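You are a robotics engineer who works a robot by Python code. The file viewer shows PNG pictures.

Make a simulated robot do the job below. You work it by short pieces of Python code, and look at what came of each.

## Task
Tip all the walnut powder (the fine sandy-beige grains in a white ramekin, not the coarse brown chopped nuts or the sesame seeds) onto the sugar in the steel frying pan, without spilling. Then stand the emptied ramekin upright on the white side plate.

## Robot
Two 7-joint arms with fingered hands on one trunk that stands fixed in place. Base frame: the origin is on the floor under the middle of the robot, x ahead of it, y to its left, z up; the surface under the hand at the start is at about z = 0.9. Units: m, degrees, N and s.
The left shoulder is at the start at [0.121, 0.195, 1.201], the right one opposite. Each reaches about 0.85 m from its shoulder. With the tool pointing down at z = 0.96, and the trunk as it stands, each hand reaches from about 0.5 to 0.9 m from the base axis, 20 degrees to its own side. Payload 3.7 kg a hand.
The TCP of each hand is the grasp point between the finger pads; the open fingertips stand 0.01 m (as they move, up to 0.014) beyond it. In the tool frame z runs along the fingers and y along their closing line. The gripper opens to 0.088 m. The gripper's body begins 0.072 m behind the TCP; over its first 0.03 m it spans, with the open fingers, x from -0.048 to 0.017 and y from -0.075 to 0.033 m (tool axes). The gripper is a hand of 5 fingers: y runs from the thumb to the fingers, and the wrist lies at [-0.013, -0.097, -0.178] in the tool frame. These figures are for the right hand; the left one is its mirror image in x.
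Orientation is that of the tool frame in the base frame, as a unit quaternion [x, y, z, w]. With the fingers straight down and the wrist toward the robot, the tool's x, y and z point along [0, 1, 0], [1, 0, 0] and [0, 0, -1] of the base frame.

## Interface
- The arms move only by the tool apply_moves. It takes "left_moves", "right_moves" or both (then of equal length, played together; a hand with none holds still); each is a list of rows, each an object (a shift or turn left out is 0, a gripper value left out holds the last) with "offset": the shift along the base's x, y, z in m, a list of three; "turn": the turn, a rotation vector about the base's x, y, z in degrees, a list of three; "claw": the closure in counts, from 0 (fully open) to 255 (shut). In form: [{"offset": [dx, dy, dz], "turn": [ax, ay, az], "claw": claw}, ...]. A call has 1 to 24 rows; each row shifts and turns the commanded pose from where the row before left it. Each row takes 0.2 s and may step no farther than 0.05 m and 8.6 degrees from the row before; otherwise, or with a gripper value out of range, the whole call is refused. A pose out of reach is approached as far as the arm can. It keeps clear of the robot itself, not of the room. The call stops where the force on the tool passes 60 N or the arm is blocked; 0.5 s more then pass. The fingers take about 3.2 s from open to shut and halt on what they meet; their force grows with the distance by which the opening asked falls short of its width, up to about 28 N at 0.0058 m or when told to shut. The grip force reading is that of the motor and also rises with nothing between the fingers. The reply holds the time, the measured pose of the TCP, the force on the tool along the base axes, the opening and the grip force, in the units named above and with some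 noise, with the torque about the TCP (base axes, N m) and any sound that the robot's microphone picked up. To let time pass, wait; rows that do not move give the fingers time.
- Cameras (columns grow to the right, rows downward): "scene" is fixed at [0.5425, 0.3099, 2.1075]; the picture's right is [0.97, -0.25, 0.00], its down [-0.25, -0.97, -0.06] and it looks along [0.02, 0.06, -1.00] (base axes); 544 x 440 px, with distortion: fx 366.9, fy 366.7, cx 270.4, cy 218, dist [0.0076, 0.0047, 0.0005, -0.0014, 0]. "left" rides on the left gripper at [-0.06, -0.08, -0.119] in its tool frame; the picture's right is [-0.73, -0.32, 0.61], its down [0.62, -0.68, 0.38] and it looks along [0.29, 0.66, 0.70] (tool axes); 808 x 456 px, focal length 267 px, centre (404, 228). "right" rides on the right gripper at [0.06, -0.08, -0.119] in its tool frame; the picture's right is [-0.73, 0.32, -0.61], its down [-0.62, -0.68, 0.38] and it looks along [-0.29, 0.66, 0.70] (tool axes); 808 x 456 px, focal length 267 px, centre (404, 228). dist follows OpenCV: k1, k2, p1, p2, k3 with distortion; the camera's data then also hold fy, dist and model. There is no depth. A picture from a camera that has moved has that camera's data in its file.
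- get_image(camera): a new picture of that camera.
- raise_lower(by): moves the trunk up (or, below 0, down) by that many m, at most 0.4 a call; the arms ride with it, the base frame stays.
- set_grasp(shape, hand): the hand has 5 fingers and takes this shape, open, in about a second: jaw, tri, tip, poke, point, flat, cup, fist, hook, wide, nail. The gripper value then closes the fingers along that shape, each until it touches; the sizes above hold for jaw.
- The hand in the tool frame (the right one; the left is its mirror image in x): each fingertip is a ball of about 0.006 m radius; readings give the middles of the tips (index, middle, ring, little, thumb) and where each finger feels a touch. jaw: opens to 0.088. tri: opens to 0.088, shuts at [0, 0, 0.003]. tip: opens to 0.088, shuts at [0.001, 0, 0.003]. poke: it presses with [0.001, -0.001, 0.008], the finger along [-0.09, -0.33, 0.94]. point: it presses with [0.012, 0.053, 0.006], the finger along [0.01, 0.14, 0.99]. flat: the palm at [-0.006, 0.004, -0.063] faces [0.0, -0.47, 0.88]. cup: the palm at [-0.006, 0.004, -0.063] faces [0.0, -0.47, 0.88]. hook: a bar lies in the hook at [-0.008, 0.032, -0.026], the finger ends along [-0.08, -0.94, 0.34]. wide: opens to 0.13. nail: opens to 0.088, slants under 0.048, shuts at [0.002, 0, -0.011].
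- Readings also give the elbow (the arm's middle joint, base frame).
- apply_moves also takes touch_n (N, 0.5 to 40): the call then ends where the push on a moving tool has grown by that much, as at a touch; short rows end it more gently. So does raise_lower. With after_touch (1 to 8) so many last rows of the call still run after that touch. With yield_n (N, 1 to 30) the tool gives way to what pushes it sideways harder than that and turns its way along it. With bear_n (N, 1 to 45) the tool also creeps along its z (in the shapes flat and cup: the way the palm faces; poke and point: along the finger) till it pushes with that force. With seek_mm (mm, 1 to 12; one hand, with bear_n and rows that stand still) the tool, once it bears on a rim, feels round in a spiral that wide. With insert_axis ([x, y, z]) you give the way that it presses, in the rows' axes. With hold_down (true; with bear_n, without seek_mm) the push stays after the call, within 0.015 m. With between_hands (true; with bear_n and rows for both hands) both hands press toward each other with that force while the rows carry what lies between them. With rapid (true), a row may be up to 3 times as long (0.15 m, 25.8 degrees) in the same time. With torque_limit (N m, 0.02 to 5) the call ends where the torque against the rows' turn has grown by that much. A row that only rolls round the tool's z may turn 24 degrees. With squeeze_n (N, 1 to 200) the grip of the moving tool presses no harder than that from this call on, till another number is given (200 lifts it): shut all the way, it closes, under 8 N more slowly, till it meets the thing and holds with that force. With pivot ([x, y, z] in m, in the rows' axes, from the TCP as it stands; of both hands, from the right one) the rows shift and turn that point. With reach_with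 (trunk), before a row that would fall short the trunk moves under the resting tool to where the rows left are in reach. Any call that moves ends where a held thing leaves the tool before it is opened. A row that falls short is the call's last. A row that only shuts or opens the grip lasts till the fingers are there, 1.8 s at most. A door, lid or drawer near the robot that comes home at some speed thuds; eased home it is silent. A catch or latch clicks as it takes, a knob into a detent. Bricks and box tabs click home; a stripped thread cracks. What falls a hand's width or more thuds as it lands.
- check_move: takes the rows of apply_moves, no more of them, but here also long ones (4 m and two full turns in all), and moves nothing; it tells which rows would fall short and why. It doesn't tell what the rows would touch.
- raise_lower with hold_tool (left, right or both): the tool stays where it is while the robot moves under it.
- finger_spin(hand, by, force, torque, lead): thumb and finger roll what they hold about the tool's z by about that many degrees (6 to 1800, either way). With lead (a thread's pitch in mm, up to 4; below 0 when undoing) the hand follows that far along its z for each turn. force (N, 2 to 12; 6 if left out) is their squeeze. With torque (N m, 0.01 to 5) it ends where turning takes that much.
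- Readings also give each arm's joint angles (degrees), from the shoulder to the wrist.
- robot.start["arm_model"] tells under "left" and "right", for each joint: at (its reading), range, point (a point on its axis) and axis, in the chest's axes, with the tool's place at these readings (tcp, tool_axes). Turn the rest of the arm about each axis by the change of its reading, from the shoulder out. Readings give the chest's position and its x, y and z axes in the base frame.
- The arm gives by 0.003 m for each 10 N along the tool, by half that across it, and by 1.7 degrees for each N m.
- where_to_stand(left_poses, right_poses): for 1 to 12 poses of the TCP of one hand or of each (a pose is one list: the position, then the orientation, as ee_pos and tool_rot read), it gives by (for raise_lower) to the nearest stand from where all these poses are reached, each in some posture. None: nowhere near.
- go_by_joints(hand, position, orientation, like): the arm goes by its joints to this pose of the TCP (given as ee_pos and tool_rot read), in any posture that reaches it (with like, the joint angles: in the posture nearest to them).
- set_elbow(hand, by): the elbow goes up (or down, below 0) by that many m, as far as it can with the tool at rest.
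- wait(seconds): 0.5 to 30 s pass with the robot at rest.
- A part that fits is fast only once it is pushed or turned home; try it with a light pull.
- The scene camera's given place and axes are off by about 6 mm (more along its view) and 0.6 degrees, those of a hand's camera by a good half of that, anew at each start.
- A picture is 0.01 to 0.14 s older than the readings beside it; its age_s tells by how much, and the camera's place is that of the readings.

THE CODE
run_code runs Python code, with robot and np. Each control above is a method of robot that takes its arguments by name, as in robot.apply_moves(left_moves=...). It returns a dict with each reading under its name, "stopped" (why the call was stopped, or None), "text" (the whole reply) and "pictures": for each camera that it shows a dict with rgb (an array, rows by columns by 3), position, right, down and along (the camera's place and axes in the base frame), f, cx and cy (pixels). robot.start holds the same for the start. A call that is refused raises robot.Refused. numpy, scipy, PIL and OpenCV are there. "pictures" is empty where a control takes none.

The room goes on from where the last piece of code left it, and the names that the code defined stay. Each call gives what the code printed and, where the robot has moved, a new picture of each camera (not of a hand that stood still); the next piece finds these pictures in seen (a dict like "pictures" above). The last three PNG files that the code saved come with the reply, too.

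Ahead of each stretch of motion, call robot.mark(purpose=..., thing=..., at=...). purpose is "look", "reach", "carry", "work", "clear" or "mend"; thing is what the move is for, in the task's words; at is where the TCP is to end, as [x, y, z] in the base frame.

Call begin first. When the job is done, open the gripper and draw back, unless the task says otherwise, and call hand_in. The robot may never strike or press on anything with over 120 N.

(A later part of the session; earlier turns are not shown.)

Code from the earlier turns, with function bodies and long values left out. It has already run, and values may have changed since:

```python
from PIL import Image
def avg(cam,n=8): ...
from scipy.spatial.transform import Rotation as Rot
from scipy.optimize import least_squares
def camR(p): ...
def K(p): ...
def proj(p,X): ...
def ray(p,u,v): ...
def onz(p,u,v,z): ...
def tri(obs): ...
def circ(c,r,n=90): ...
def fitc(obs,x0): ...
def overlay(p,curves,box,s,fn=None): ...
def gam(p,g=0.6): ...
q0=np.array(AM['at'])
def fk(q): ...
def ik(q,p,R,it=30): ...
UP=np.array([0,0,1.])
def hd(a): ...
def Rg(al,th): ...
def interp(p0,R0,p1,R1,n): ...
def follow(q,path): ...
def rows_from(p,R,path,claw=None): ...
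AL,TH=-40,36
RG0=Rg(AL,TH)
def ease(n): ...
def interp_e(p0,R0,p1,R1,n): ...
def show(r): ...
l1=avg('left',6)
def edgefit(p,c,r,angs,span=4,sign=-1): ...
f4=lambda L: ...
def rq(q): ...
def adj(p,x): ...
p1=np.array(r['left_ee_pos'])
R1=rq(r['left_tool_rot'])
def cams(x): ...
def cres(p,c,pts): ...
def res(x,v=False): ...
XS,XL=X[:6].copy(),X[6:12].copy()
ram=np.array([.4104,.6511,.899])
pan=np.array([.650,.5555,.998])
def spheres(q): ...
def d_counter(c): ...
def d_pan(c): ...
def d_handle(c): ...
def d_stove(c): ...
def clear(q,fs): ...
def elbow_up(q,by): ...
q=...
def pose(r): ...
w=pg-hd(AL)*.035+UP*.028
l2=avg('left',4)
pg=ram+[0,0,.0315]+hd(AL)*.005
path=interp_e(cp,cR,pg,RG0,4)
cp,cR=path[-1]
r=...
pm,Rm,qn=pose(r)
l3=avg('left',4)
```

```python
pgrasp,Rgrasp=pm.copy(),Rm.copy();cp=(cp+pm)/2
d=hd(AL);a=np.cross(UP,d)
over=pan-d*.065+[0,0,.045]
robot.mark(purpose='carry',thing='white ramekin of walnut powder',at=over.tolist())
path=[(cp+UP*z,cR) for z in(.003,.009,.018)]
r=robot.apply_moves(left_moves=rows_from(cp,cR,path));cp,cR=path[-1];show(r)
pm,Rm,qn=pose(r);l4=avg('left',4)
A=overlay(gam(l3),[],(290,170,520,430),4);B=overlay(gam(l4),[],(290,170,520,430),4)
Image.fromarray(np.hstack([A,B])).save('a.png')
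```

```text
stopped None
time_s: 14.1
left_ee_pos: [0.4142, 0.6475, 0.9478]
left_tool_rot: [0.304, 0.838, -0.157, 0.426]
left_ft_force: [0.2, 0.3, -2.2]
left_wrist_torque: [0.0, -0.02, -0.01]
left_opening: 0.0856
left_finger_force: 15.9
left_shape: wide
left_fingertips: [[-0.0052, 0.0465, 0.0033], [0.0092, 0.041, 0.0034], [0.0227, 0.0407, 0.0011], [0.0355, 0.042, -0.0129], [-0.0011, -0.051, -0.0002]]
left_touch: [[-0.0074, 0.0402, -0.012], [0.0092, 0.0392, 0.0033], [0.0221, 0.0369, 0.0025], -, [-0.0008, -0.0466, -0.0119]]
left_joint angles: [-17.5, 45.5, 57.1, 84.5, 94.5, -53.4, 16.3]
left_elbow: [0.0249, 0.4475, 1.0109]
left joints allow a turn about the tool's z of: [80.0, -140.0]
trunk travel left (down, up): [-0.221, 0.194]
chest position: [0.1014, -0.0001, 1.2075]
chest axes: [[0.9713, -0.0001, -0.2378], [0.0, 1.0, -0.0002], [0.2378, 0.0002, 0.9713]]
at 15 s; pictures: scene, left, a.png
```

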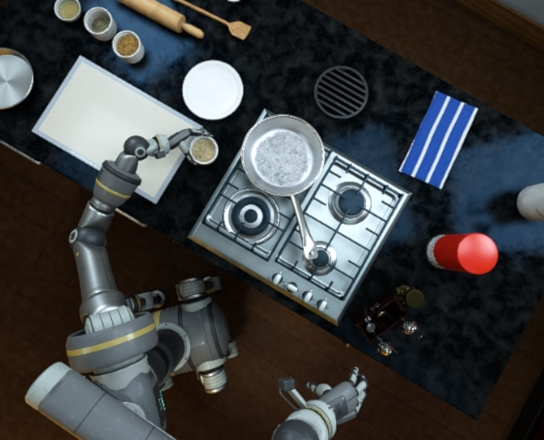

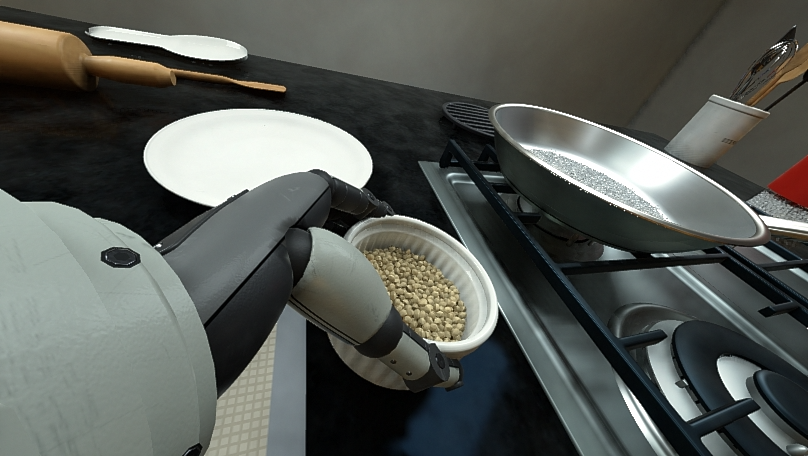

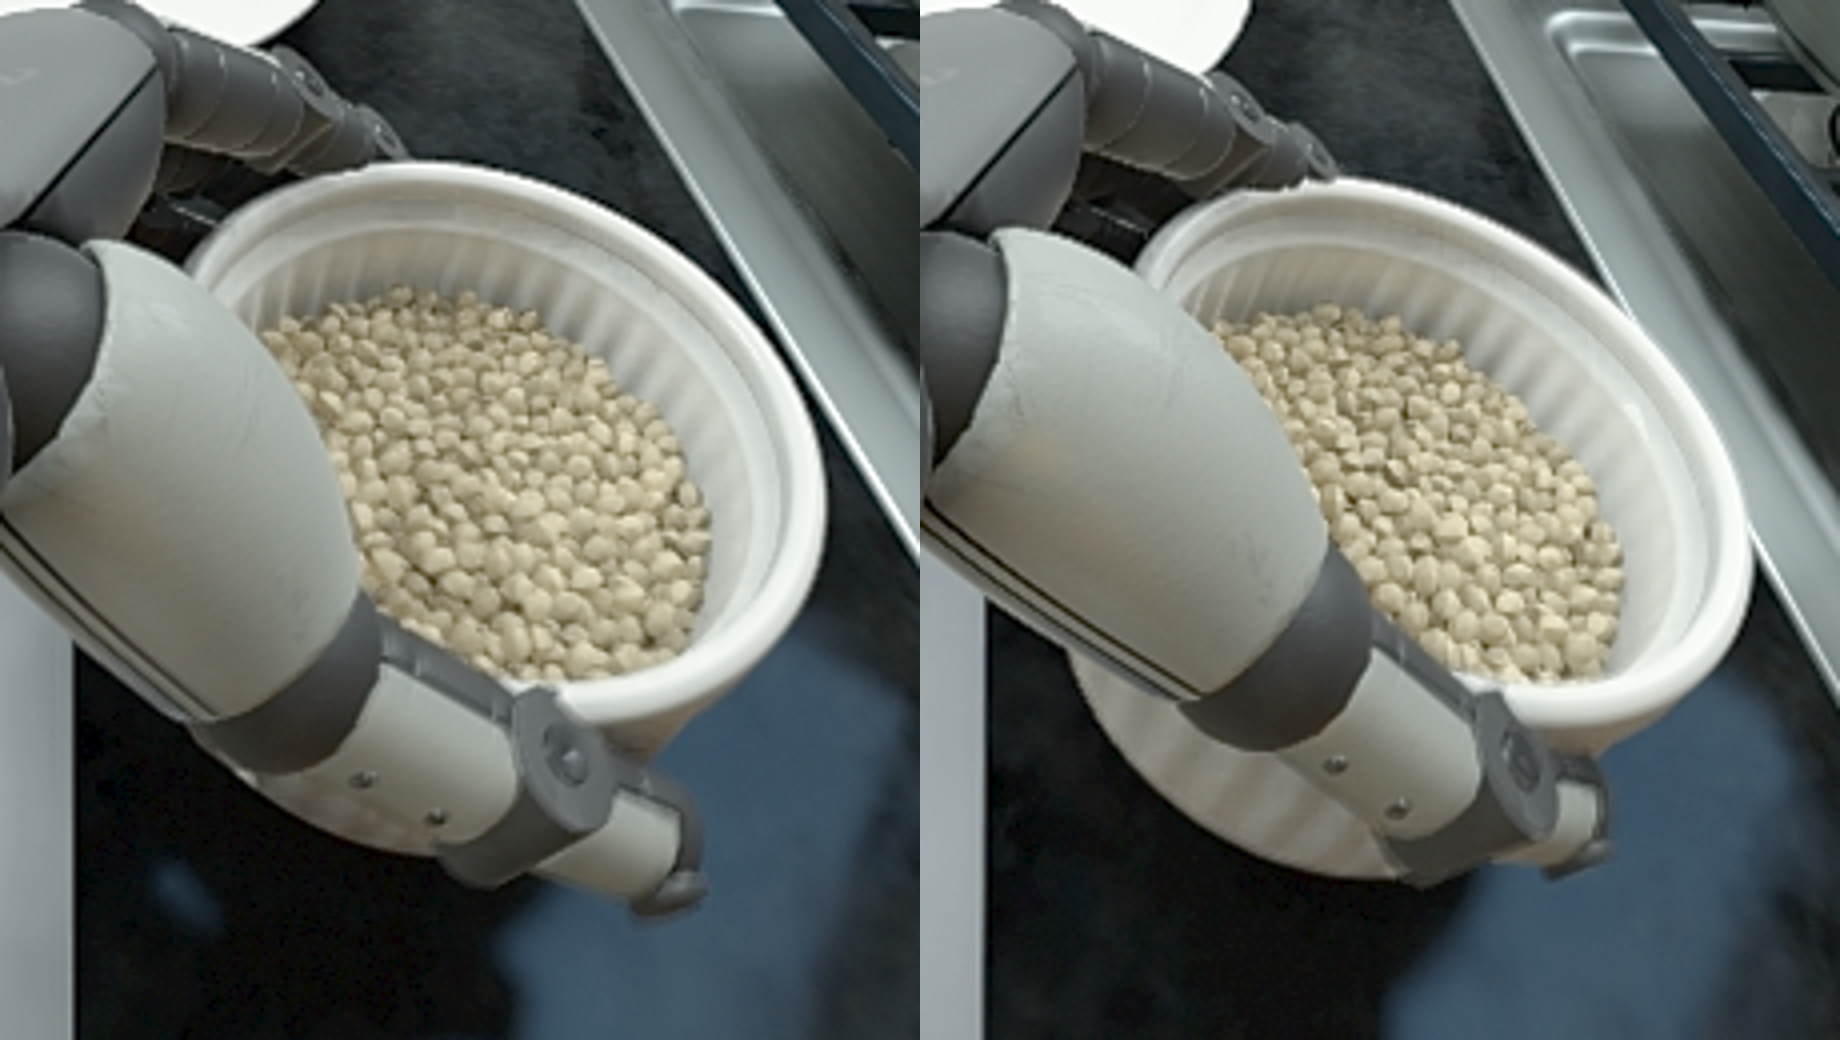

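```python
def toolcam(p,pm,Rm):
    q=adj(p,XL);q['position']=Rm.T@(q['position']-pm)
    for k in('right','down','along'):q[k]=Rm.T@q[k]
    return q
TC=toolcam(l4,pm,Rm);print(TC['position'])
def tc(p):
    q=dict(TC);q['rgb']=p['rgb'];return q
def ring(x,dz,rad,angs=np.arange(0,360,4)):
    # x: rim centre (upright-grasp axes, from TCP) and tilt rotvec xy
    t=np.radians(angs);P=np.c_[rad*np.cos(t),rad*np.sin(t),np.full(len(t),dz)]
    return (x[:3]+Rot.from_rotvec([x[3],x[4],0]).apply(P))@RG0
def fitram(rimpts,botpts,x0,rr=.0455,rb=.0438,H=.044):
    A=np.arange(0,360,.25)
    def dist(C,pts):
        o=[]
        for P in pts:
            i=np.linalg.norm(C-P,axis=1).argmin();t=C[(i+1)%len(C)]-C[i-1];t/=np.linalg.norm(t);o.append(t[0]*(P[1]-C[i,1])-t[1]*(P[0]-C[i,0]))
        return o
    s=least_squares(lambda x:dist(proj(TC,ring(x,0,rr,A)),rimpts)+dist(proj(TC,ring(x,-H,rb,A)),botpts),x0,diff_step=None,x_scale=[.001]*3+[.02]*2)
    return s.x,np.round(s.fun,1)
g=lambda L,o=0:[(290+(u-o)/4-.5,170+v/4-.5) for u,v in L]
x3,e=fitram(g([(190,262),(250,205),(440,160),(560,183),(680,250),(780,360),(827,500),(800,620),(720,695),(620,725)]),g([(250,788),(330,833),(420,855)]),[0,0,.013,0,0]);print(x3,np.degrees(x3[3:]),e)
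x4,e=fitram(g([(1135,265),(1190,212),(1360,180),(1480,212),(1600,290),(1700,400),(1754,545),(1730,645),(1650,712),(1560,730)],920),g([(1070,660),(1120,755),(1200,828),(1290,868),(1390,879)],920),x3);print(x4,np.degrees(x4[3:]),e)
for x in(x3,x4):
    n=Rot.from_rotvec([x[3],x[4],0]).apply(UP);print('lean fwd,left',np.degrees(n@d),np.degrees(n@a),'centre fwd,left,up',x[:3]@d,x[:3]@a,x[2])
r=robot.wait(seconds=1.0);show(r);l5=avg('left',4)
A=overlay(gam(tc(l4)),[ring(x4,0,.0455),ring(x4,-.044,.0438)],(290,170,520,430),4);B=overlay(gam(tc(l5)),[ring(x4,0,.0455),ring(x4,-.044,.0438)],(290,170,520,430),4)
Image.fromarray(np.hstack([A,B])).save('a.png')
```

```text
[-0.0605 -0.0811 -0.1192]
[-0.0015 -0.003   0.0149  0.0344  0.0051] [1.9701 0.2941] [-0.2 -0.5 -0.   0.8  0.4 -0.3 -0.4  0.2  0.1 -0.4  0.7  0.  -0.2]
[ 0.0003 -0.0063  0.0131  0.0933  0.1267] [5.3472 7.2566] [-0.  -0.6  0.2  0.7 -0.3 -0.3  0.3  0.  -0.1 -0.2 -0.3  0.5  0.5 -0.1 -0.4]
lean fwd,left 1.4913826017030387 -1.3198763369685498 centre fwd,left,up 0.0007648088649438751 -0.003274099461939515 0.014925451785952443
lean fwd,left 8.958952570109572 0.5659543933454121 centre fwd,left,up 0.004254306860760201 -0.0045914854879396515 0.01307646517533322
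stopped None
time_s: 15.6
left_ee_pos: [0.4143, 0.6475, 0.9478]
left_tool_rot: [0.304, 0.837, -0.156, 0.426]
left_ft_force: [-0.1, -0.6, -2.0]
left_mean force: [0.07, 0.06, -2.13]
left_wrist_torque: [0.02, 0.01, -0.03]
left_opening: 0.0865
left_finger_force: 15.7
left_shape: wide
left_fingertips: [[-0.0053, 0.0454, 0.0036], [0.0092, 0.0405, 0.0041], [0.0232, 0.0401, 0.0004], [0.0355, 0.042, -0.0129], [-0.0001, -0.0514, -0.0003]]
left_touch: [[-0.0064, 0.04, -0.0105], [0.009, 0.0382, 0.0043], [0.022, 0.0354, 0.0022], -, [-0.0006, -0.0463, -0.008]]
left_joint angles: [-17.5, 45.5, 57.2, 84.5, 94.5, -53.4, 16.3]
left_elbow: [0.0249, 0.4475, 1.0109]
trunk travel left (down, up): [-0.221, 0.194]
chest position: [0.1016, -0.0002, 1.2074]
chest axes: [[0.9712, 0.0, -0.2381], [0.0, 1.0, -0.0002], [0.2381, 0.0002, 0.9712]]
at 16 s; pictures: scene, a.png
```

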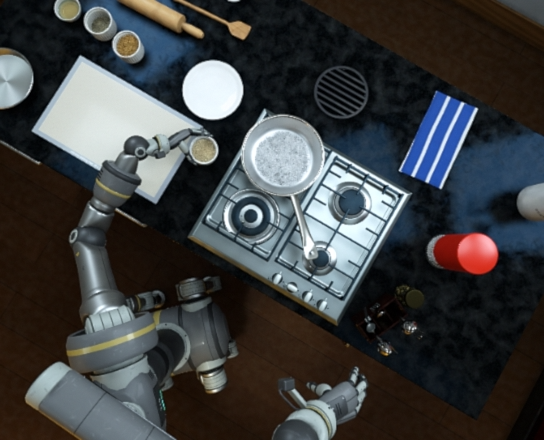

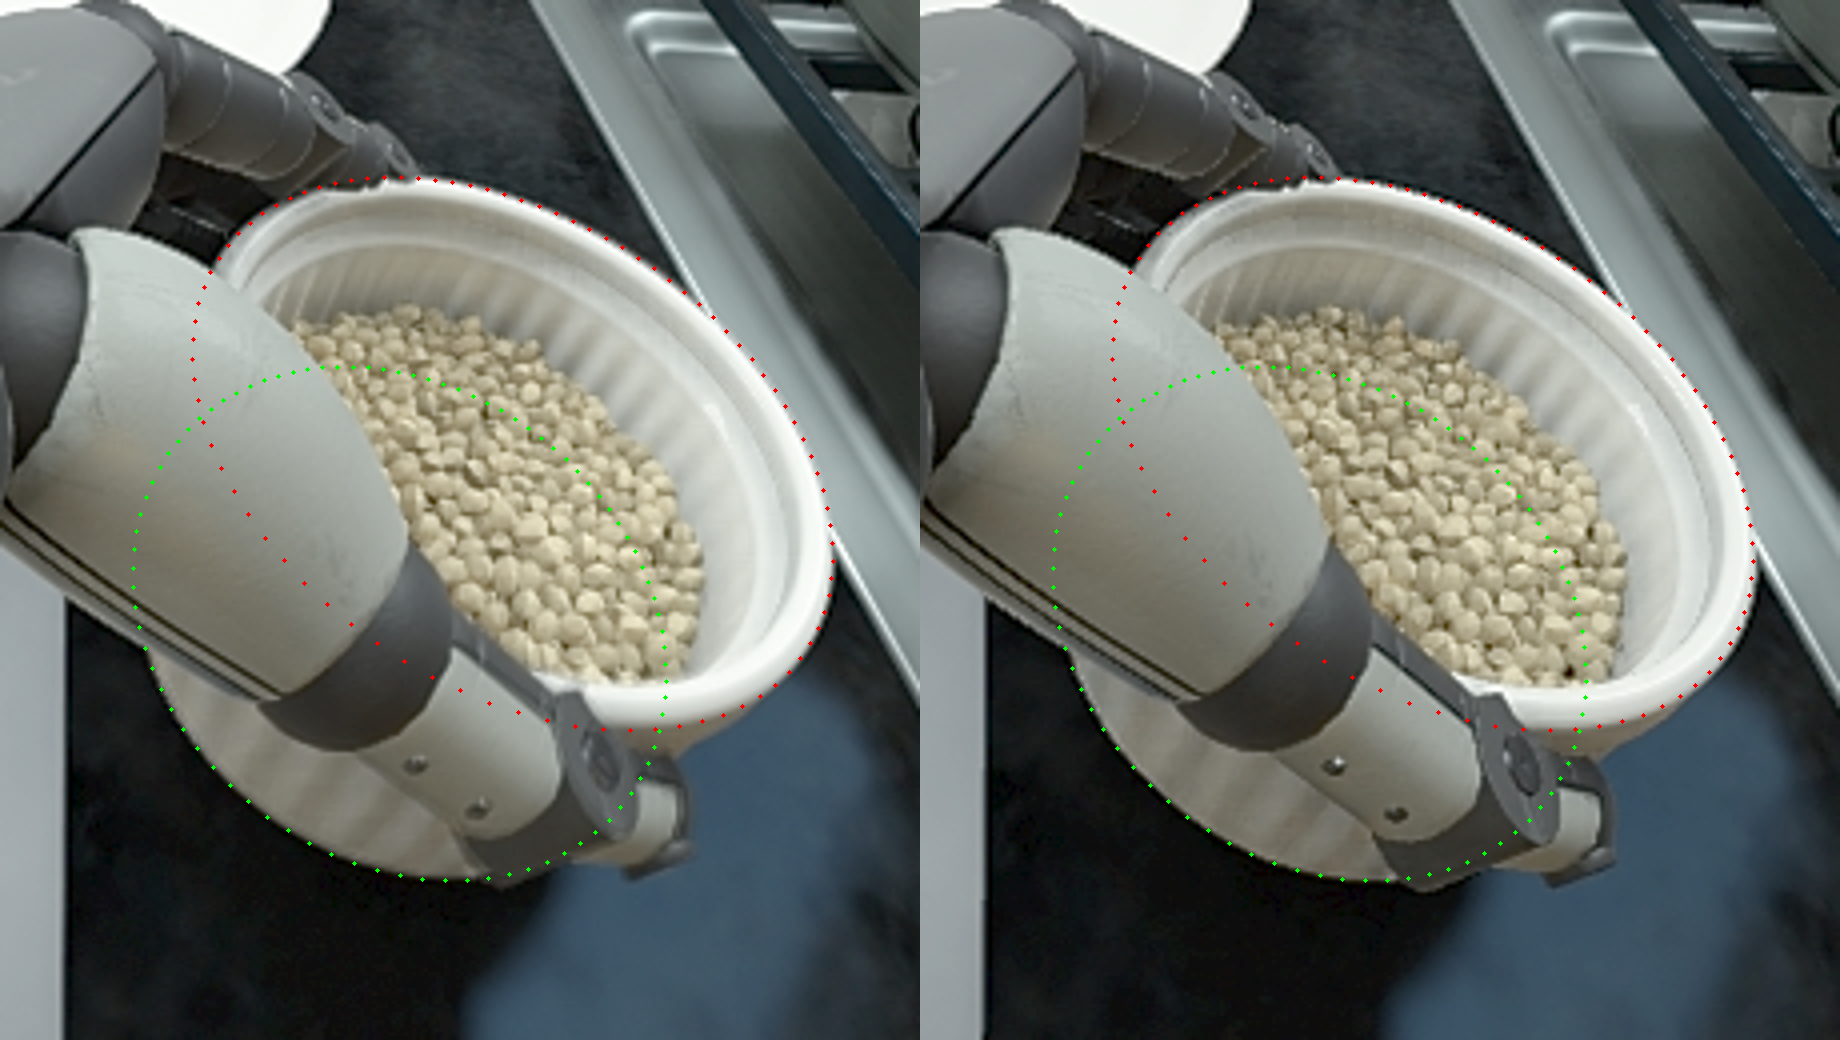

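```python
xr=x4.copy();Tr=Rot.from_rotvec([xr[3],xr[4],0])
lipoff=xr[:3]+Tr.apply(d*.044+UP*.002);print(lipoff)
def pourpose(tau):
    lip=pan-d*np.interp(tau,[0,90,130],[.022,.020,.016])+UP*np.interp(tau,[0,15,45,100,125,140],[.064,.052,.027,.027,.048,.068])
    T=Rot.from_rotvec(a*np.radians(tau)).as_matrix();return lip-T@lipoff,T@RG0
pe,Re=pourpose(15)
P0=cp;P1=cp+UP*.13;P2=np.r_[(cp[:2]*.55+pe[:2]*.45),1.085];P3=pe
path=[]
for s_ in ease(16):
    p=(1-s_)**3*P0+3*(1-s_)**2*s_*P1+3*(1-s_)*s_**2*P2+s_**3*P3
    path.append((p,Rot.from_rotvec(a*np.radians(15*np.clip((s_-.75)/.25,0,1))).as_matrix()@RG0))
q=qn
for p,R in path+[pourpose(t) for t in range(25,136,10)]:
    q,e=ik(q,p,R);B=p+np.vstack([ring(xr,-.046,.044),ring(xr,0,.045)])@R.T
    print(p,q.round(),clear(q,[d_pan,d_handle,d_stove]),'ram',round(min(d_pan(b) for b in B),3),round(B[:,2].min(),3))
rows=rows_from(cp,cR,path)
print(robot.check_move(left_moves=rows_from(cp,cR,path[3::4]+[pourpose(t) for t in range(25,136,10)]))['text'])
```

```text
[ 0.0338 -0.0344  0.0082]
[0.4145 0.6486 0.958 ] [-18.  46.  58.  85.  95. -54.  17.] [('pan', 0.109, 'tip0'), ('handle', 0.3, 'tip4'), ('stove', 0.102, 'tip4')] ram 0.085 0.919
[0.4156 0.6483 0.9749] [-19.  47.  60.  86.  94. -55.  20.] [('pan', 0.103, 'tip0'), ('handle', 0.298, 'tip4'), ('stove', 0.104, 'tip4')] ram 0.079 0.936
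[0.4193 0.6474 0.9973] [-20.  49.  61.  88.  94. -55.  23.] [('pan', 0.098, 'tip0'), ('handle', 0.294, 'tip4'), ('stove', 0.108, 'tip4')] ram 0.074 0.958
[0.4252 0.646  1.0163] [-21.  51.  62.  89.  93. -56.  26.] [('pan', 0.095, 'tip0'), ('handle', 0.289, 'tip4'), ('stove', 0.112, 'tip4')] ram 0.071 0.977
[0.4332 0.6441 1.0321] [-21.  52.  63.  90.  93. -56.  29.] [('pan', 0.092, 'tip0'), ('handle', 0.282, 'tip4'), ('stove', 0.116, 'tip4')] ram 0.067 0.993
[0.4432 0.6416 1.0448] [-21.  54.  63.  90.  92. -56.  31.] [('pan', 0.088, 'tip0'), ('handle', 0.275, 'tip4'), ('stove', 0.119, 'tip4')] ram 0.057 1.006
[0.4551 0.6388 1.0547] [-20.  56.  62.  90.  91. -55.  33.] [('pan', 0.084, 'tip1'), ('handle', 0.266, 'tip4'), ('stove', 0.12, 'tip4')] ram 0.048 1.015
[0.4687 0.6355 1.0619] [-19.  58.  60.  90.  91. -54.  35.] [('pan', 0.078, 'tip1'), ('handle', 0.255, 'tip4'), ('stove', 0.119, 'tip2')] ram 0.039 1.023
[0.4838 0.6319 1.0667] [-19.  60.  58.  89.  90. -53.  37.] [('pan', 0.071, 'tip1'), ('handle', 0.243, 'tip4'), ('stove', 0.114, 'tip2')] ram 0.032 1.027
[0.5003 0.6279 1.0692] [-18.  62.  55.  89.  90. -51.  39.] [('pan', 0.062, 'tip2'), ('handle', 0.229, 'tip4'), ('stove', 0.108, 'tip2')] ram 0.029 1.03
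[0.5181 0.6236 1.0697] [-16.  65.  52.  88.  90. -49.  41.] [('pan', 0.053, 'tip2'), ('handle', 0.214, 'tip4'), ('stove', 0.102, 'tip2')] ram 0.03 1.03
[0.537  0.6191 1.0682] [-16.  68.  48.  87.  89. -46.  43.] [('pan', 0.045, 'tip2'), ('handle', 0.198, 'tip4'), ('stove', 0.096, 'tip2')] ram 0.03 1.027
[0.557  0.6143 1.0651] [-16.  74.  43.  85.  87. -44.  47.] [('pan', 0.04, 'tip2'), ('handle', 0.181, 'tip4'), ('stove', 0.092, 'tip2')] ram 0.029 1.022
[0.5777 0.6093 1.0605] [-16.  80.  37.  84.  86. -42.  51.] [('pan', 0.037, 'tip3'), ('handle', 0.164, 'tip4'), ('stove', 0.088, 'tip2')] ram 0.031 1.014
[0.592  0.6059 1.0566] [-16.  85.  32.  82.  87. -39.  53.] [('pan', 0.035, 'tip3'), ('handle', 0.152, 'tip4'), ('stove', 0.085, 'tip2')] ram 0.034 1.009
[0.5992 0.6041 1.0545] [-17.  88.  30.  81.  88. -37.  54.] [('pan', 0.035, 'tip3'), ('handle', 0.146, 'tip4'), ('stove', 0.083, 'tip2')] ram 0.035 1.006
[0.6005 0.603  1.0546] [-19.  94.  29.  82.  82. -42.  58.] [('pan', 0.041, 'tip2'), ('handle', 0.145, 'tip4'), ('stove', 0.086, 'tip2')] ram 0.037 1.002
[0.603  0.601  1.0542] [-21. 100.  28.  81.  79. -47.  61.] [('pan', 0.044, 'tip2'), ('handle', 0.142, 'tip4'), ('stove', 0.09, 'tip2')] ram 0.039 0.999
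[0.6064 0.5981 1.0532] [-24. 107.  26.  80.  78. -51.  63.] [('pan', 0.048, 'tip2'), ('handle', 0.138, 'tip4'), ('stove', 0.092, 'tip1')] ram 0.04 0.997
[0.6108 0.5944 1.0597] [-27. 115.  25.  78.  79. -56.  63.] [('pan', 0.06, 'tip2'), ('handle', 0.136, 'tip4'), ('stove', 0.1, 'tip1')] ram 0.046 1.004
[0.616  0.59   1.0651] [-31. 122.  24.  75.  80. -61.  61.] [('pan', 0.07, 'tip1'), ('handle', 0.132, 'tip4'), ('stove', 0.105, 'tip0')] ram 0.052 1.012
[0.6218 0.5852 1.0693] [-35. 129.  24.  71.  81. -65.  59.] [('pan', 0.078, 'tip1'), ('handle', 0.128, 'tip4'), ('stove', 0.109, 'tip0')] ram 0.057 1.02
[0.6281 0.5799 1.0721] [-40. 135.  23.  66.  82. -70.  56.] [('pan', 0.085, 'tip0'), ('handle', 0.11, 'cam'), ('stove', 0.111, 'tip0')] ram 0.062 1.024
[0.635  0.5741 1.0736] [-45. 141.  22.  60.  82. -75.  52.] [('pan', 0.088, 'tip0'), ('handle', 0.09, 'cam'), ('stove', 0.112, 'tip0')] ram 0.067 1.025
[0.6423 0.568  1.0777] [-51. 147.  21.  53.  82. -79.  47.] [('pan', 0.086, 'cam'), ('handle', 0.073, 'cam'), ('stove', 0.116, 'tip0')] ram 0.078 1.029
[0.6494 0.562  1.0846] [-59. 147.  32.  46.  71. -88.  39.] [('pan', 0.068, 'cam'), ('handle', 0.06, 'cam'), ('stove', 0.115, 'cam')] ram 0.092 1.038
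[0.6563 0.5562 1.09  ] [-66. 147.  44.  37.  56. -94.  30.] [('pan', 0.054, 'cam'), ('handle', 0.054, 'cam'), ('stove', 0.104, 'cam')] ram 0.105 1.047
[0.6623 0.5512 1.0991] [-66. 147.  44.  31.  51. -97.  23.] [('pan', 0.08, 'cam'), ('handle', 0.08, 'cam'), ('stove', 0.129, 'cam')] ram 0.111 1.06
every row is in reach
left fingertips at the last pose, as now bent (base frame): [[0.689, 0.586, 1.094], [0.684, 0.585, 1.108], [0.684, 0.584, 1.122], [0.695, 0.578, 1.136], [0.629, 0.511, 1.099]]
at 16 s; pictures: scene
```

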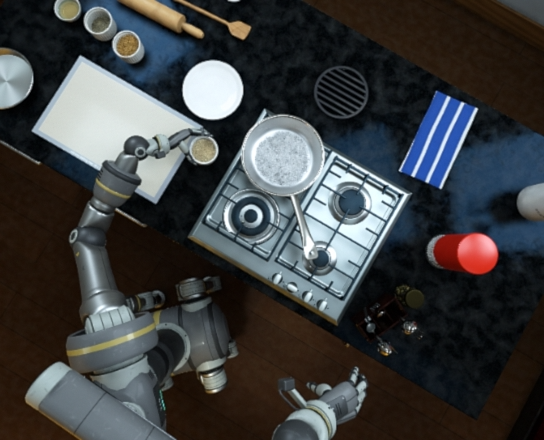

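```python
robot.mark(purpose='carry',thing='white ramekin of walnut powder',at=pe.tolist())
r=robot.apply_moves(left_moves=rows);cp,cR=path[-1];show(r);print(cp)
def look():
    global pm,Rm,qn,ll,ss
    pm,Rm,qn=pose(r);ll=avg('left',3);ss=avg('scene',4)
    overlay(gam(tc(ll),.8),[ring(xr,0,.0455),ring(xr,-.044,.0438),(circ(pan,.127)-pm)@Rm],(200,0,808,456),3,'a.png')
    overlay(adj(ss,XS),[pm+ring(xr,0,.0455)[::3]@Rm.T],(170,70,370,240),6,'b.png')
    print(clear(qn,[d_pan,d_handle,d_stove]))
look()
print(robot.check_move(left_moves=rows_from(cp,cR,[pourpose(t) for t in range(20,136,5)]))['text'])
```

```text
stopped None
time_s: 19.4
left_ee_pos: [0.5988, 0.6032, 1.0545]
left_tool_rot: [0.323, 0.885, -0.112, 0.316]
left_ft_force: [-0.7, -0.6, -2.3]
left_wrist_torque: [0.02, -0.01, 0.01]
left_opening: 0.0855
left_finger_force: 15.6
left_shape: wide
left_fingertips: [[-0.0047, 0.0458, 0.0035], [0.009, 0.0422, 0.0043], [0.0232, 0.0401, 0.0004], [0.0355, 0.042, -0.0129], [-0.0011, -0.0516, 0.0005]]
left_touch: [[-0.0067, 0.0395, -0.0096], [0.0089, 0.0381, 0.0044], [0.0215, 0.0364, 0.0018], -, [-0.0011, -0.0469, -0.0088]]
left_joint angles: [-15.8, 87.4, 29.4, 82.0, 86.5, -37.6, 54.9]
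left_elbow: [0.1445, 0.5276, 1.1908]
left joints allow a turn about the tool's z of: [20.0, -100.0]
trunk travel left (down, up): [-0.221, 0.194]
chest position: [0.1008, 0.0005, 1.2049]
chest axes: [[0.9709, -0.0001, -0.2395], [0.0, 1.0, -0.0002], [0.2395, 0.0002, 0.9709]]
[0.5992 0.6041 1.0545]
[('pan', 0.034, 'tip3'), ('handle', 0.146, 'tip4'), ('stove', 0.083, 'tip2')]
every row is in reach
left fingertips at the last pose, as now bent (base frame): [[0.69, 0.587, 1.094], [0.684, 0.587, 1.109], [0.685, 0.585, 1.122], [0.694, 0.578, 1.136], [0.628, 0.511, 1.099]]
at 20 s; pictures: scene, left, a.png, b.png
```

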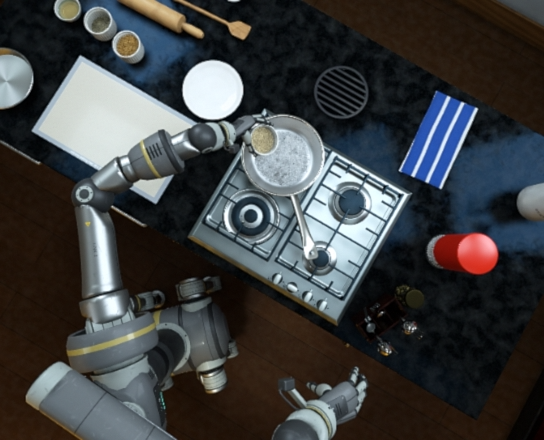

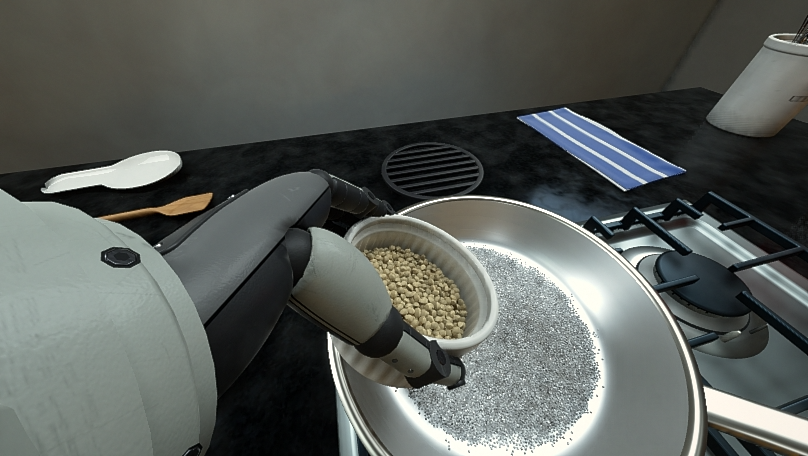

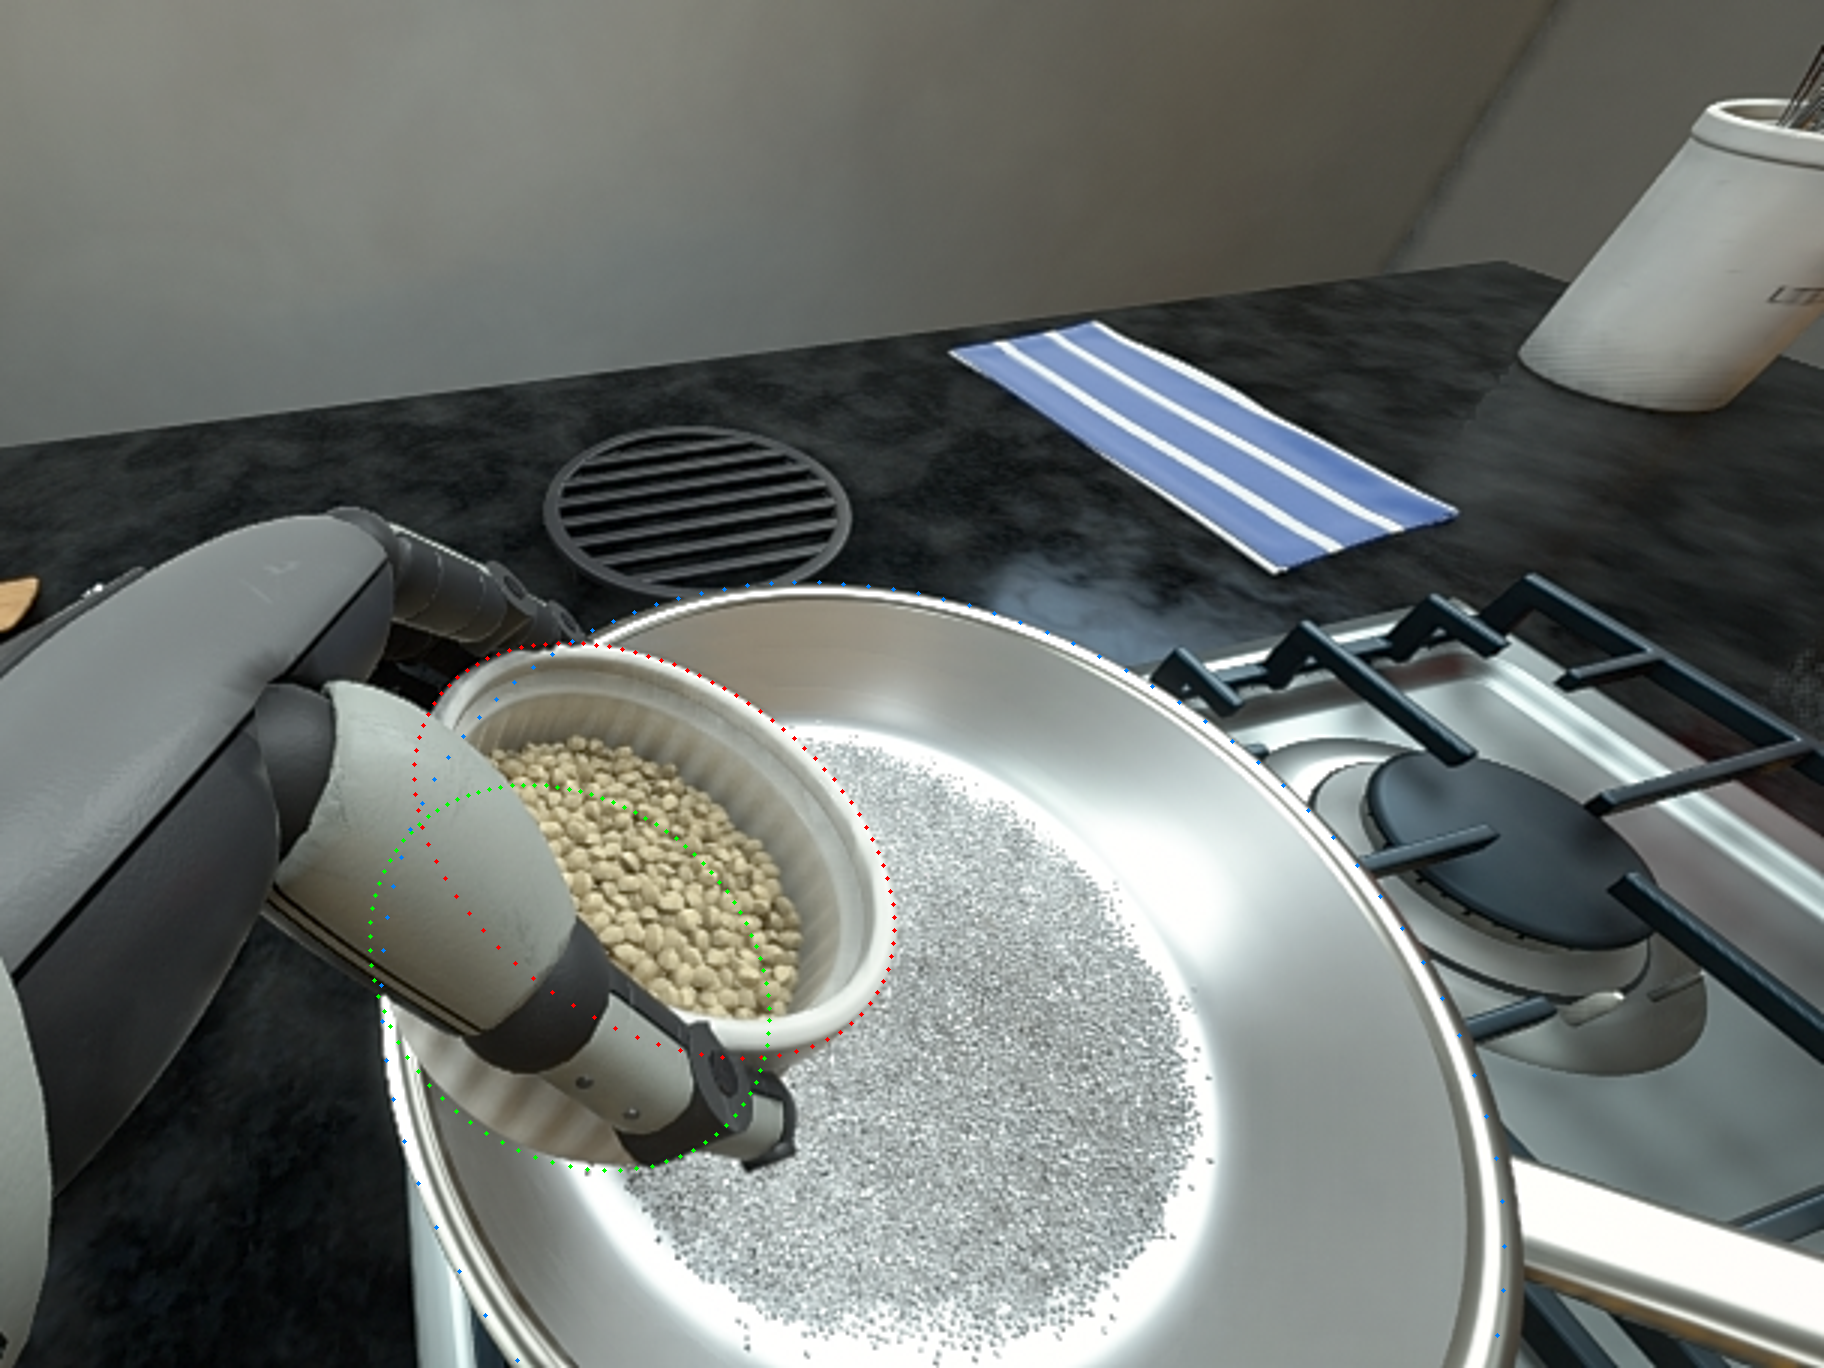

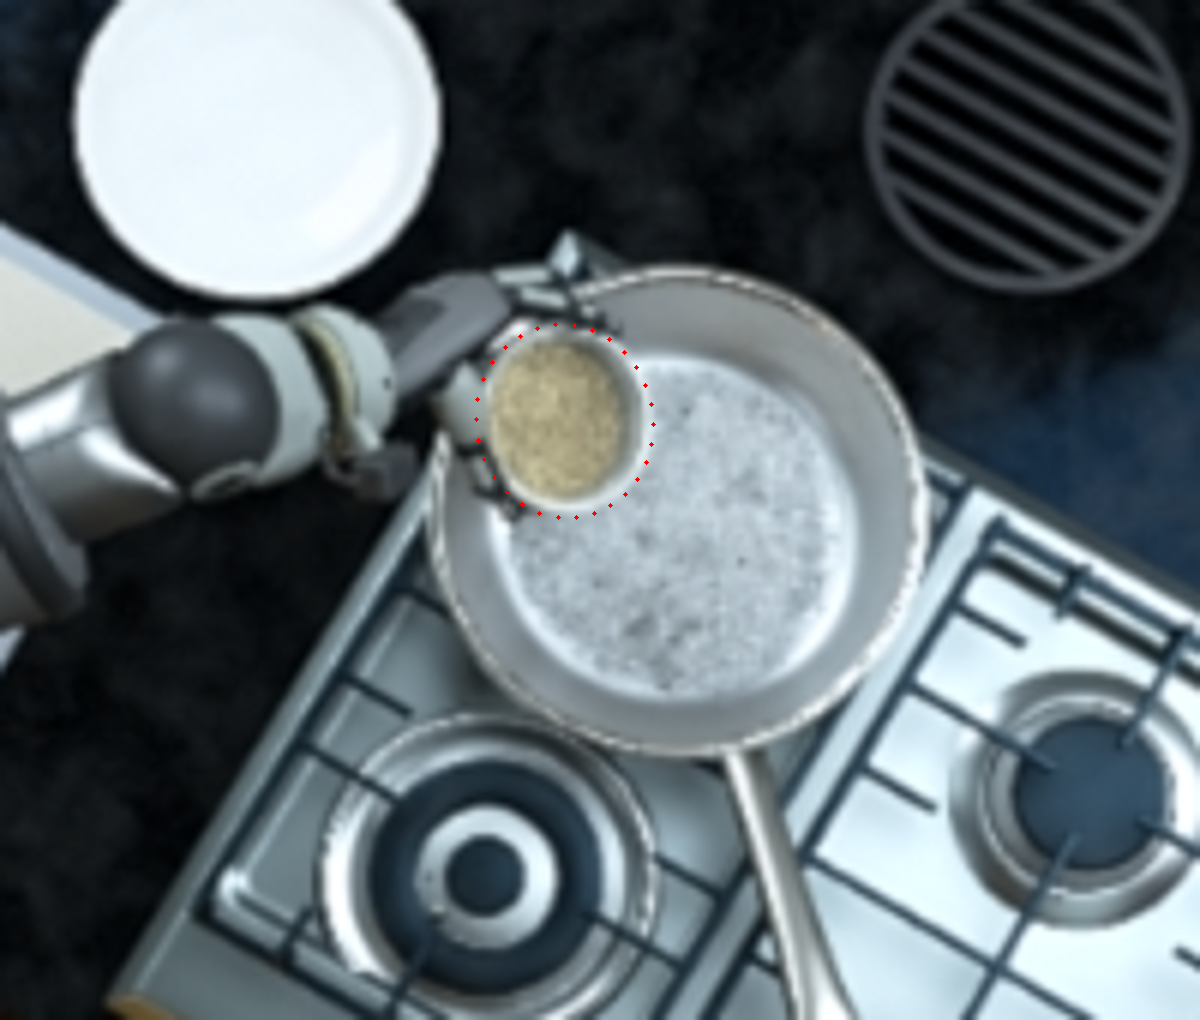

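```python
def pourpose(tau,yaw=0):
    Y=Rot.from_rotvec(UP*np.radians(yaw*np.clip((tau-15)/100,0,1))).as_matrix()
    lip=pan-Y@d*np.interp(tau,[0,15,60,130],[.022,.0217,.018,.014])+UP*np.interp(tau,[0,15,45,100,125,140],[.064,.052,.024,.024,.04,.06])
    T=Y@Rot.from_rotvec(a*np.radians(tau)).as_matrix();return lip-T@lipoff,T@RG0
for yaw in(-30,-15,0,10):
    q=qn;print('yaw',yaw,robot.check_move(left_moves=rows_from(cp,cR,[pourpose(t,yaw) for t in range(20,136,5)]))['text'].split('\n')[0])
    for t in range(17,136,2):
        q,e=ik(q,*pourpose(t,yaw))
        if t in(45,75,95,105,115,125,135):print('  ',t,q.round(),round(e,4),fk(q)[2][3],clear(q,[d_pan,d_handle]))
```

```text
yaw -30 every row is in reach
   45 [-25. 109.  24.  75.  89. -44.  47.] 0.0001 [0.2181 0.5052 1.277 ] [('pan', 0.046, 'tip2'), ('handle', 0.144, 'tip4')]
   75 [-31. 126.  20.  74.  81. -52.  45.] 0.0001 [0.2859 0.4577 1.325 ] [('pan', 0.077, 'tip1'), ('handle', 0.132, 'cam')]
   95 [-35. 136.  16.  76.  71. -57.  47.] 0.0001 [0.3245 0.4205 1.3402] [('pan', 0.086, 'tip0'), ('handle', 0.085, 'cam')]
   105 [-37. 140.  13.  78.  66. -60.  49.] 0.0001 [0.3414 0.4013 1.3443] [('pan', 0.083, 'cam'), ('handle', 0.062, 'cam')]
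   115 [-38. 145.  11.  80.  60. -63.  51.] 0.0001 [0.3565 0.3822 1.3465] [('pan', 0.068, 'cam'), ('handle', 0.042, 'cam')]
   125 [-42. 147.  12.  80.  55. -71.  50.] 0.0002 [0.3725 0.3704 1.334 ] [('pan', 0.052, 'cam'), ('handle', 0.021, 'cam')]
   135 [-46. 147.  17.  79.  48. -79.  46.] 0.0002 [0.3819 0.3686 1.3171] [('pan', 0.041, 'cam'), ('handle', 0.007, 'cam')]
yaw -15 every row is in reach
   45 [-24. 109.  24.  78.  84. -47.  56.] 0.0001 [0.2151 0.5062 1.2769] [('pan', 0.046, 'tip2'), ('handle', 0.14, 'tip4')]
   75 [-33. 128.  21.  72.  81. -58.  53.] 0.0001 [0.2962 0.4505 1.3259] [('pan', 0.077, 'tip1'), ('handle', 0.128, 'cam')]
   95 [-40. 139.  18.  69.  77. -65.  50.] 0.0001 [0.3466 0.4047 1.3304] [('pan', 0.086, 'tip0'), ('handle', 0.082, 'cam')]
   105 [-43. 144.  16.  67.  75. -69.  49.] 0.0001 [0.3683 0.3816 1.3264] [('pan', 0.083, 'cam'), ('handle', 0.059, 'cam')]
   115 [-47. 147.  18.  66.  70. -75.  46.] 0.0003 [0.3835 0.368  1.3144] [('pan', 0.068, 'cam'), ('handle', 0.038, 'cam')]
   125 [-53. 147.  26.  63.  61. -83.  41.] 0.0007 [0.3952 0.365  1.2881] [('pan', 0.052, 'cam'), ('handle', 0.017, 'cam')]
   135 [-59. 147.  33.  59.  51. -91.  35.] 0.0014 [0.4033 0.3623 1.2637] [('pan', 0.041, 'cam'), ('handle', 0.004, 'cam')]
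yaw 0 every row is in reach
   45 [-24. 108.  24.  80.  79. -50.  63.] 0.0001 [0.2135 0.5067 1.2768] [('pan', 0.046, 'tip2'), ('handle', 0.135, 'tip4')]
   75 [-36. 130.  23.  70.  82. -65.  59.] 0.0002 [0.3077 0.4428 1.3248] [('pan', 0.077, 'tip1'), ('handle', 0.124, 'tip4')]
   95 [-46. 142.  21.  60.  83. -74.  52.] 0.0 [0.3684 0.3893 1.3137] [('pan', 0.086, 'tip0'), ('handle', 0.087, 'cam')]
   105 [-52. 147.  22.  53.  82. -79.  47.] 0.0013 [0.3924 0.3663 1.294 ] [('pan', 0.083, 'cam'), ('handle', 0.07, 'cam')]
   115 [-61. 147.  36.  45.  67. -89.  39.] 0.0058 [0.4058 0.3609 1.2555] [('pan', 0.066, 'cam'), ('handle', 0.056, 'cam')]
   125 [-66. 147.  46.  36.  55. -95.  30.] 0.045 [0.4111 0.3576 1.2323] [('pan', 0.063, 'cam'), ('handle', 0.064, 'cam')]
   135 [-66. 147.  44.  30.  52. -96.  24.] 0.1024 [0.4108 0.3584 1.2314] [('pan', 0.082, 'cam'), ('handle', 0.082, 'cam')]
yaw 10 left hand would fall short: row 21, 22, 23, 24 (row 21: the arm is stretched; short by 0.005 m and 4.0 degrees; the last pose is in reach with the trunk moved by -0.1 m; with reach_with the robot looks for a place from which the rows are in reach)
   45 [-24. 108.  24.  81.  76. -52.  68.] 0.0001 [0.2131 0.5068 1.2769] [('pan', 0.046, 'tip2'), ('handle', 0.132, 'tip4')]
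   75 [-37. 131.  24.  68.  83. -69.  63.] 0.0 [0.3159 0.4373 1.3229] [('pan', 0.077, 'tip1'), ('handle', 0.119, 'tip4')]
   95 [-50. 145.  23.  52.  87. -80.  53.] 0.0 [0.3831 0.378  1.2982] [('pan', 0.086, 'tip0'), ('handle', 0.095, 'cam')]
   105 [-60. 147.  35.  39.  77. -89.  43.] 0.0091 [0.4054 0.3615 1.2555] [('pan', 0.081, 'cam'), ('handle', 0.083, 'cam')]
   115 [-66. 147.  46.  22.  65. -94.  31.] 0.0878 [0.4111 0.3576 1.2323] [('pan', 0.105, 'tip0'), ('handle', 0.117, 'cam')]
   125 [-66. 147.  43.   2.  71. -87.   8.] 0.197 [0.4107 0.3586 1.2311] [('pan', 0.164, 'tip0'), ('handle', 0.191, 'cam')]
   135 [-66. 147.  36.   2.  68. -94.  13.] 0.2417 [0.4096 0.3609 1.2285] [('pan', 0.191, 'tip4'), ('handle', 0.198, 'cam')]
at 20 s; pictures: scene
```

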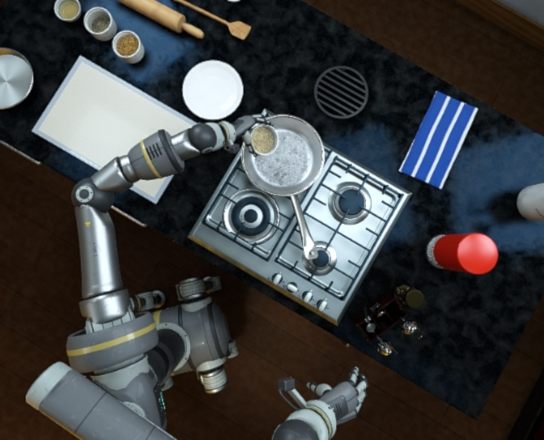

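```python
def pourpose(tau,yaw=-22):
    Y=Rot.from_rotvec(UP*np.radians(yaw*np.clip((tau-15)/100,0,1))).as_matrix()
    lip=pan-Y@d*np.interp(tau,[0,15,60,130],[.022,.0217,.018,.016])+UP*np.interp(tau,[0,15,45,100,115,125,135],[.064,.052,.024,.024,.038,.056,.074])
    T=Y@Rot.from_rotvec(a*np.radians(tau)).as_matrix();return lip-T@lipoff,T@RG0
taus=[17,21,26,31,36,40]+list(np.linspace(43,85,18))
path=[pourpose(t) for t in taus]
robot.mark(purpose='work',thing='walnut powder onto the sugar in the steel frying pan',at=pourpose(125)[0].tolist())
r=robot.apply_moves(left_moves=rows_from(cp,cR,path));cp,cR=path[-1];show(r);print(cp);look()
```

```text
stopped None
time_s: 25.0
left_ee_pos: [0.6365, 0.5819, 1.069]
left_tool_rot: [0.447, 0.853, 0.125, -0.238]
left_ft_force: [-0.3, 0.3, -0.8]
left_wrist_torque: [0.0, 0.01, 0.04]
left_opening: 0.0855
left_finger_force: 15.8
left_shape: wide
left_fingertips: [[-0.0047, 0.0458, 0.0035], [0.008, 0.0417, 0.0055], [0.0226, 0.041, 0.0009], [0.0355, 0.042, -0.0129], [-0.0011, -0.0516, 0.0005]]
left_touch: [[-0.0074, 0.0393, -0.0122], [0.0081, 0.039, 0.004], [0.022, 0.0354, 0.0016], -, [-0.0025, -0.0462, -0.0123]]
left_joint angles: [-35.0, 131.2, 20.9, 73.2, 75.8, -60.2, 48.8]
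left_elbow: [0.3137, 0.4376, 1.3264]
left joints allow a turn about the tool's z of: [70.0, -70.0]
trunk travel left (down, up): [-0.221, 0.194]
chest position: [0.1028, 0.0, 1.2059]
chest axes: [[0.9703, 0.0, -0.2419], [0.0, 1.0, -0.0002], [0.2419, 0.0002, 0.9703]]
[0.637  0.5825 1.0691]
[('pan', 0.086, 'tip0'), ('handle', 0.109, 'cam'), ('stove', 0.111, 'tip0')]
at 26 s; pictures: scene, left, a.png, b.png
```

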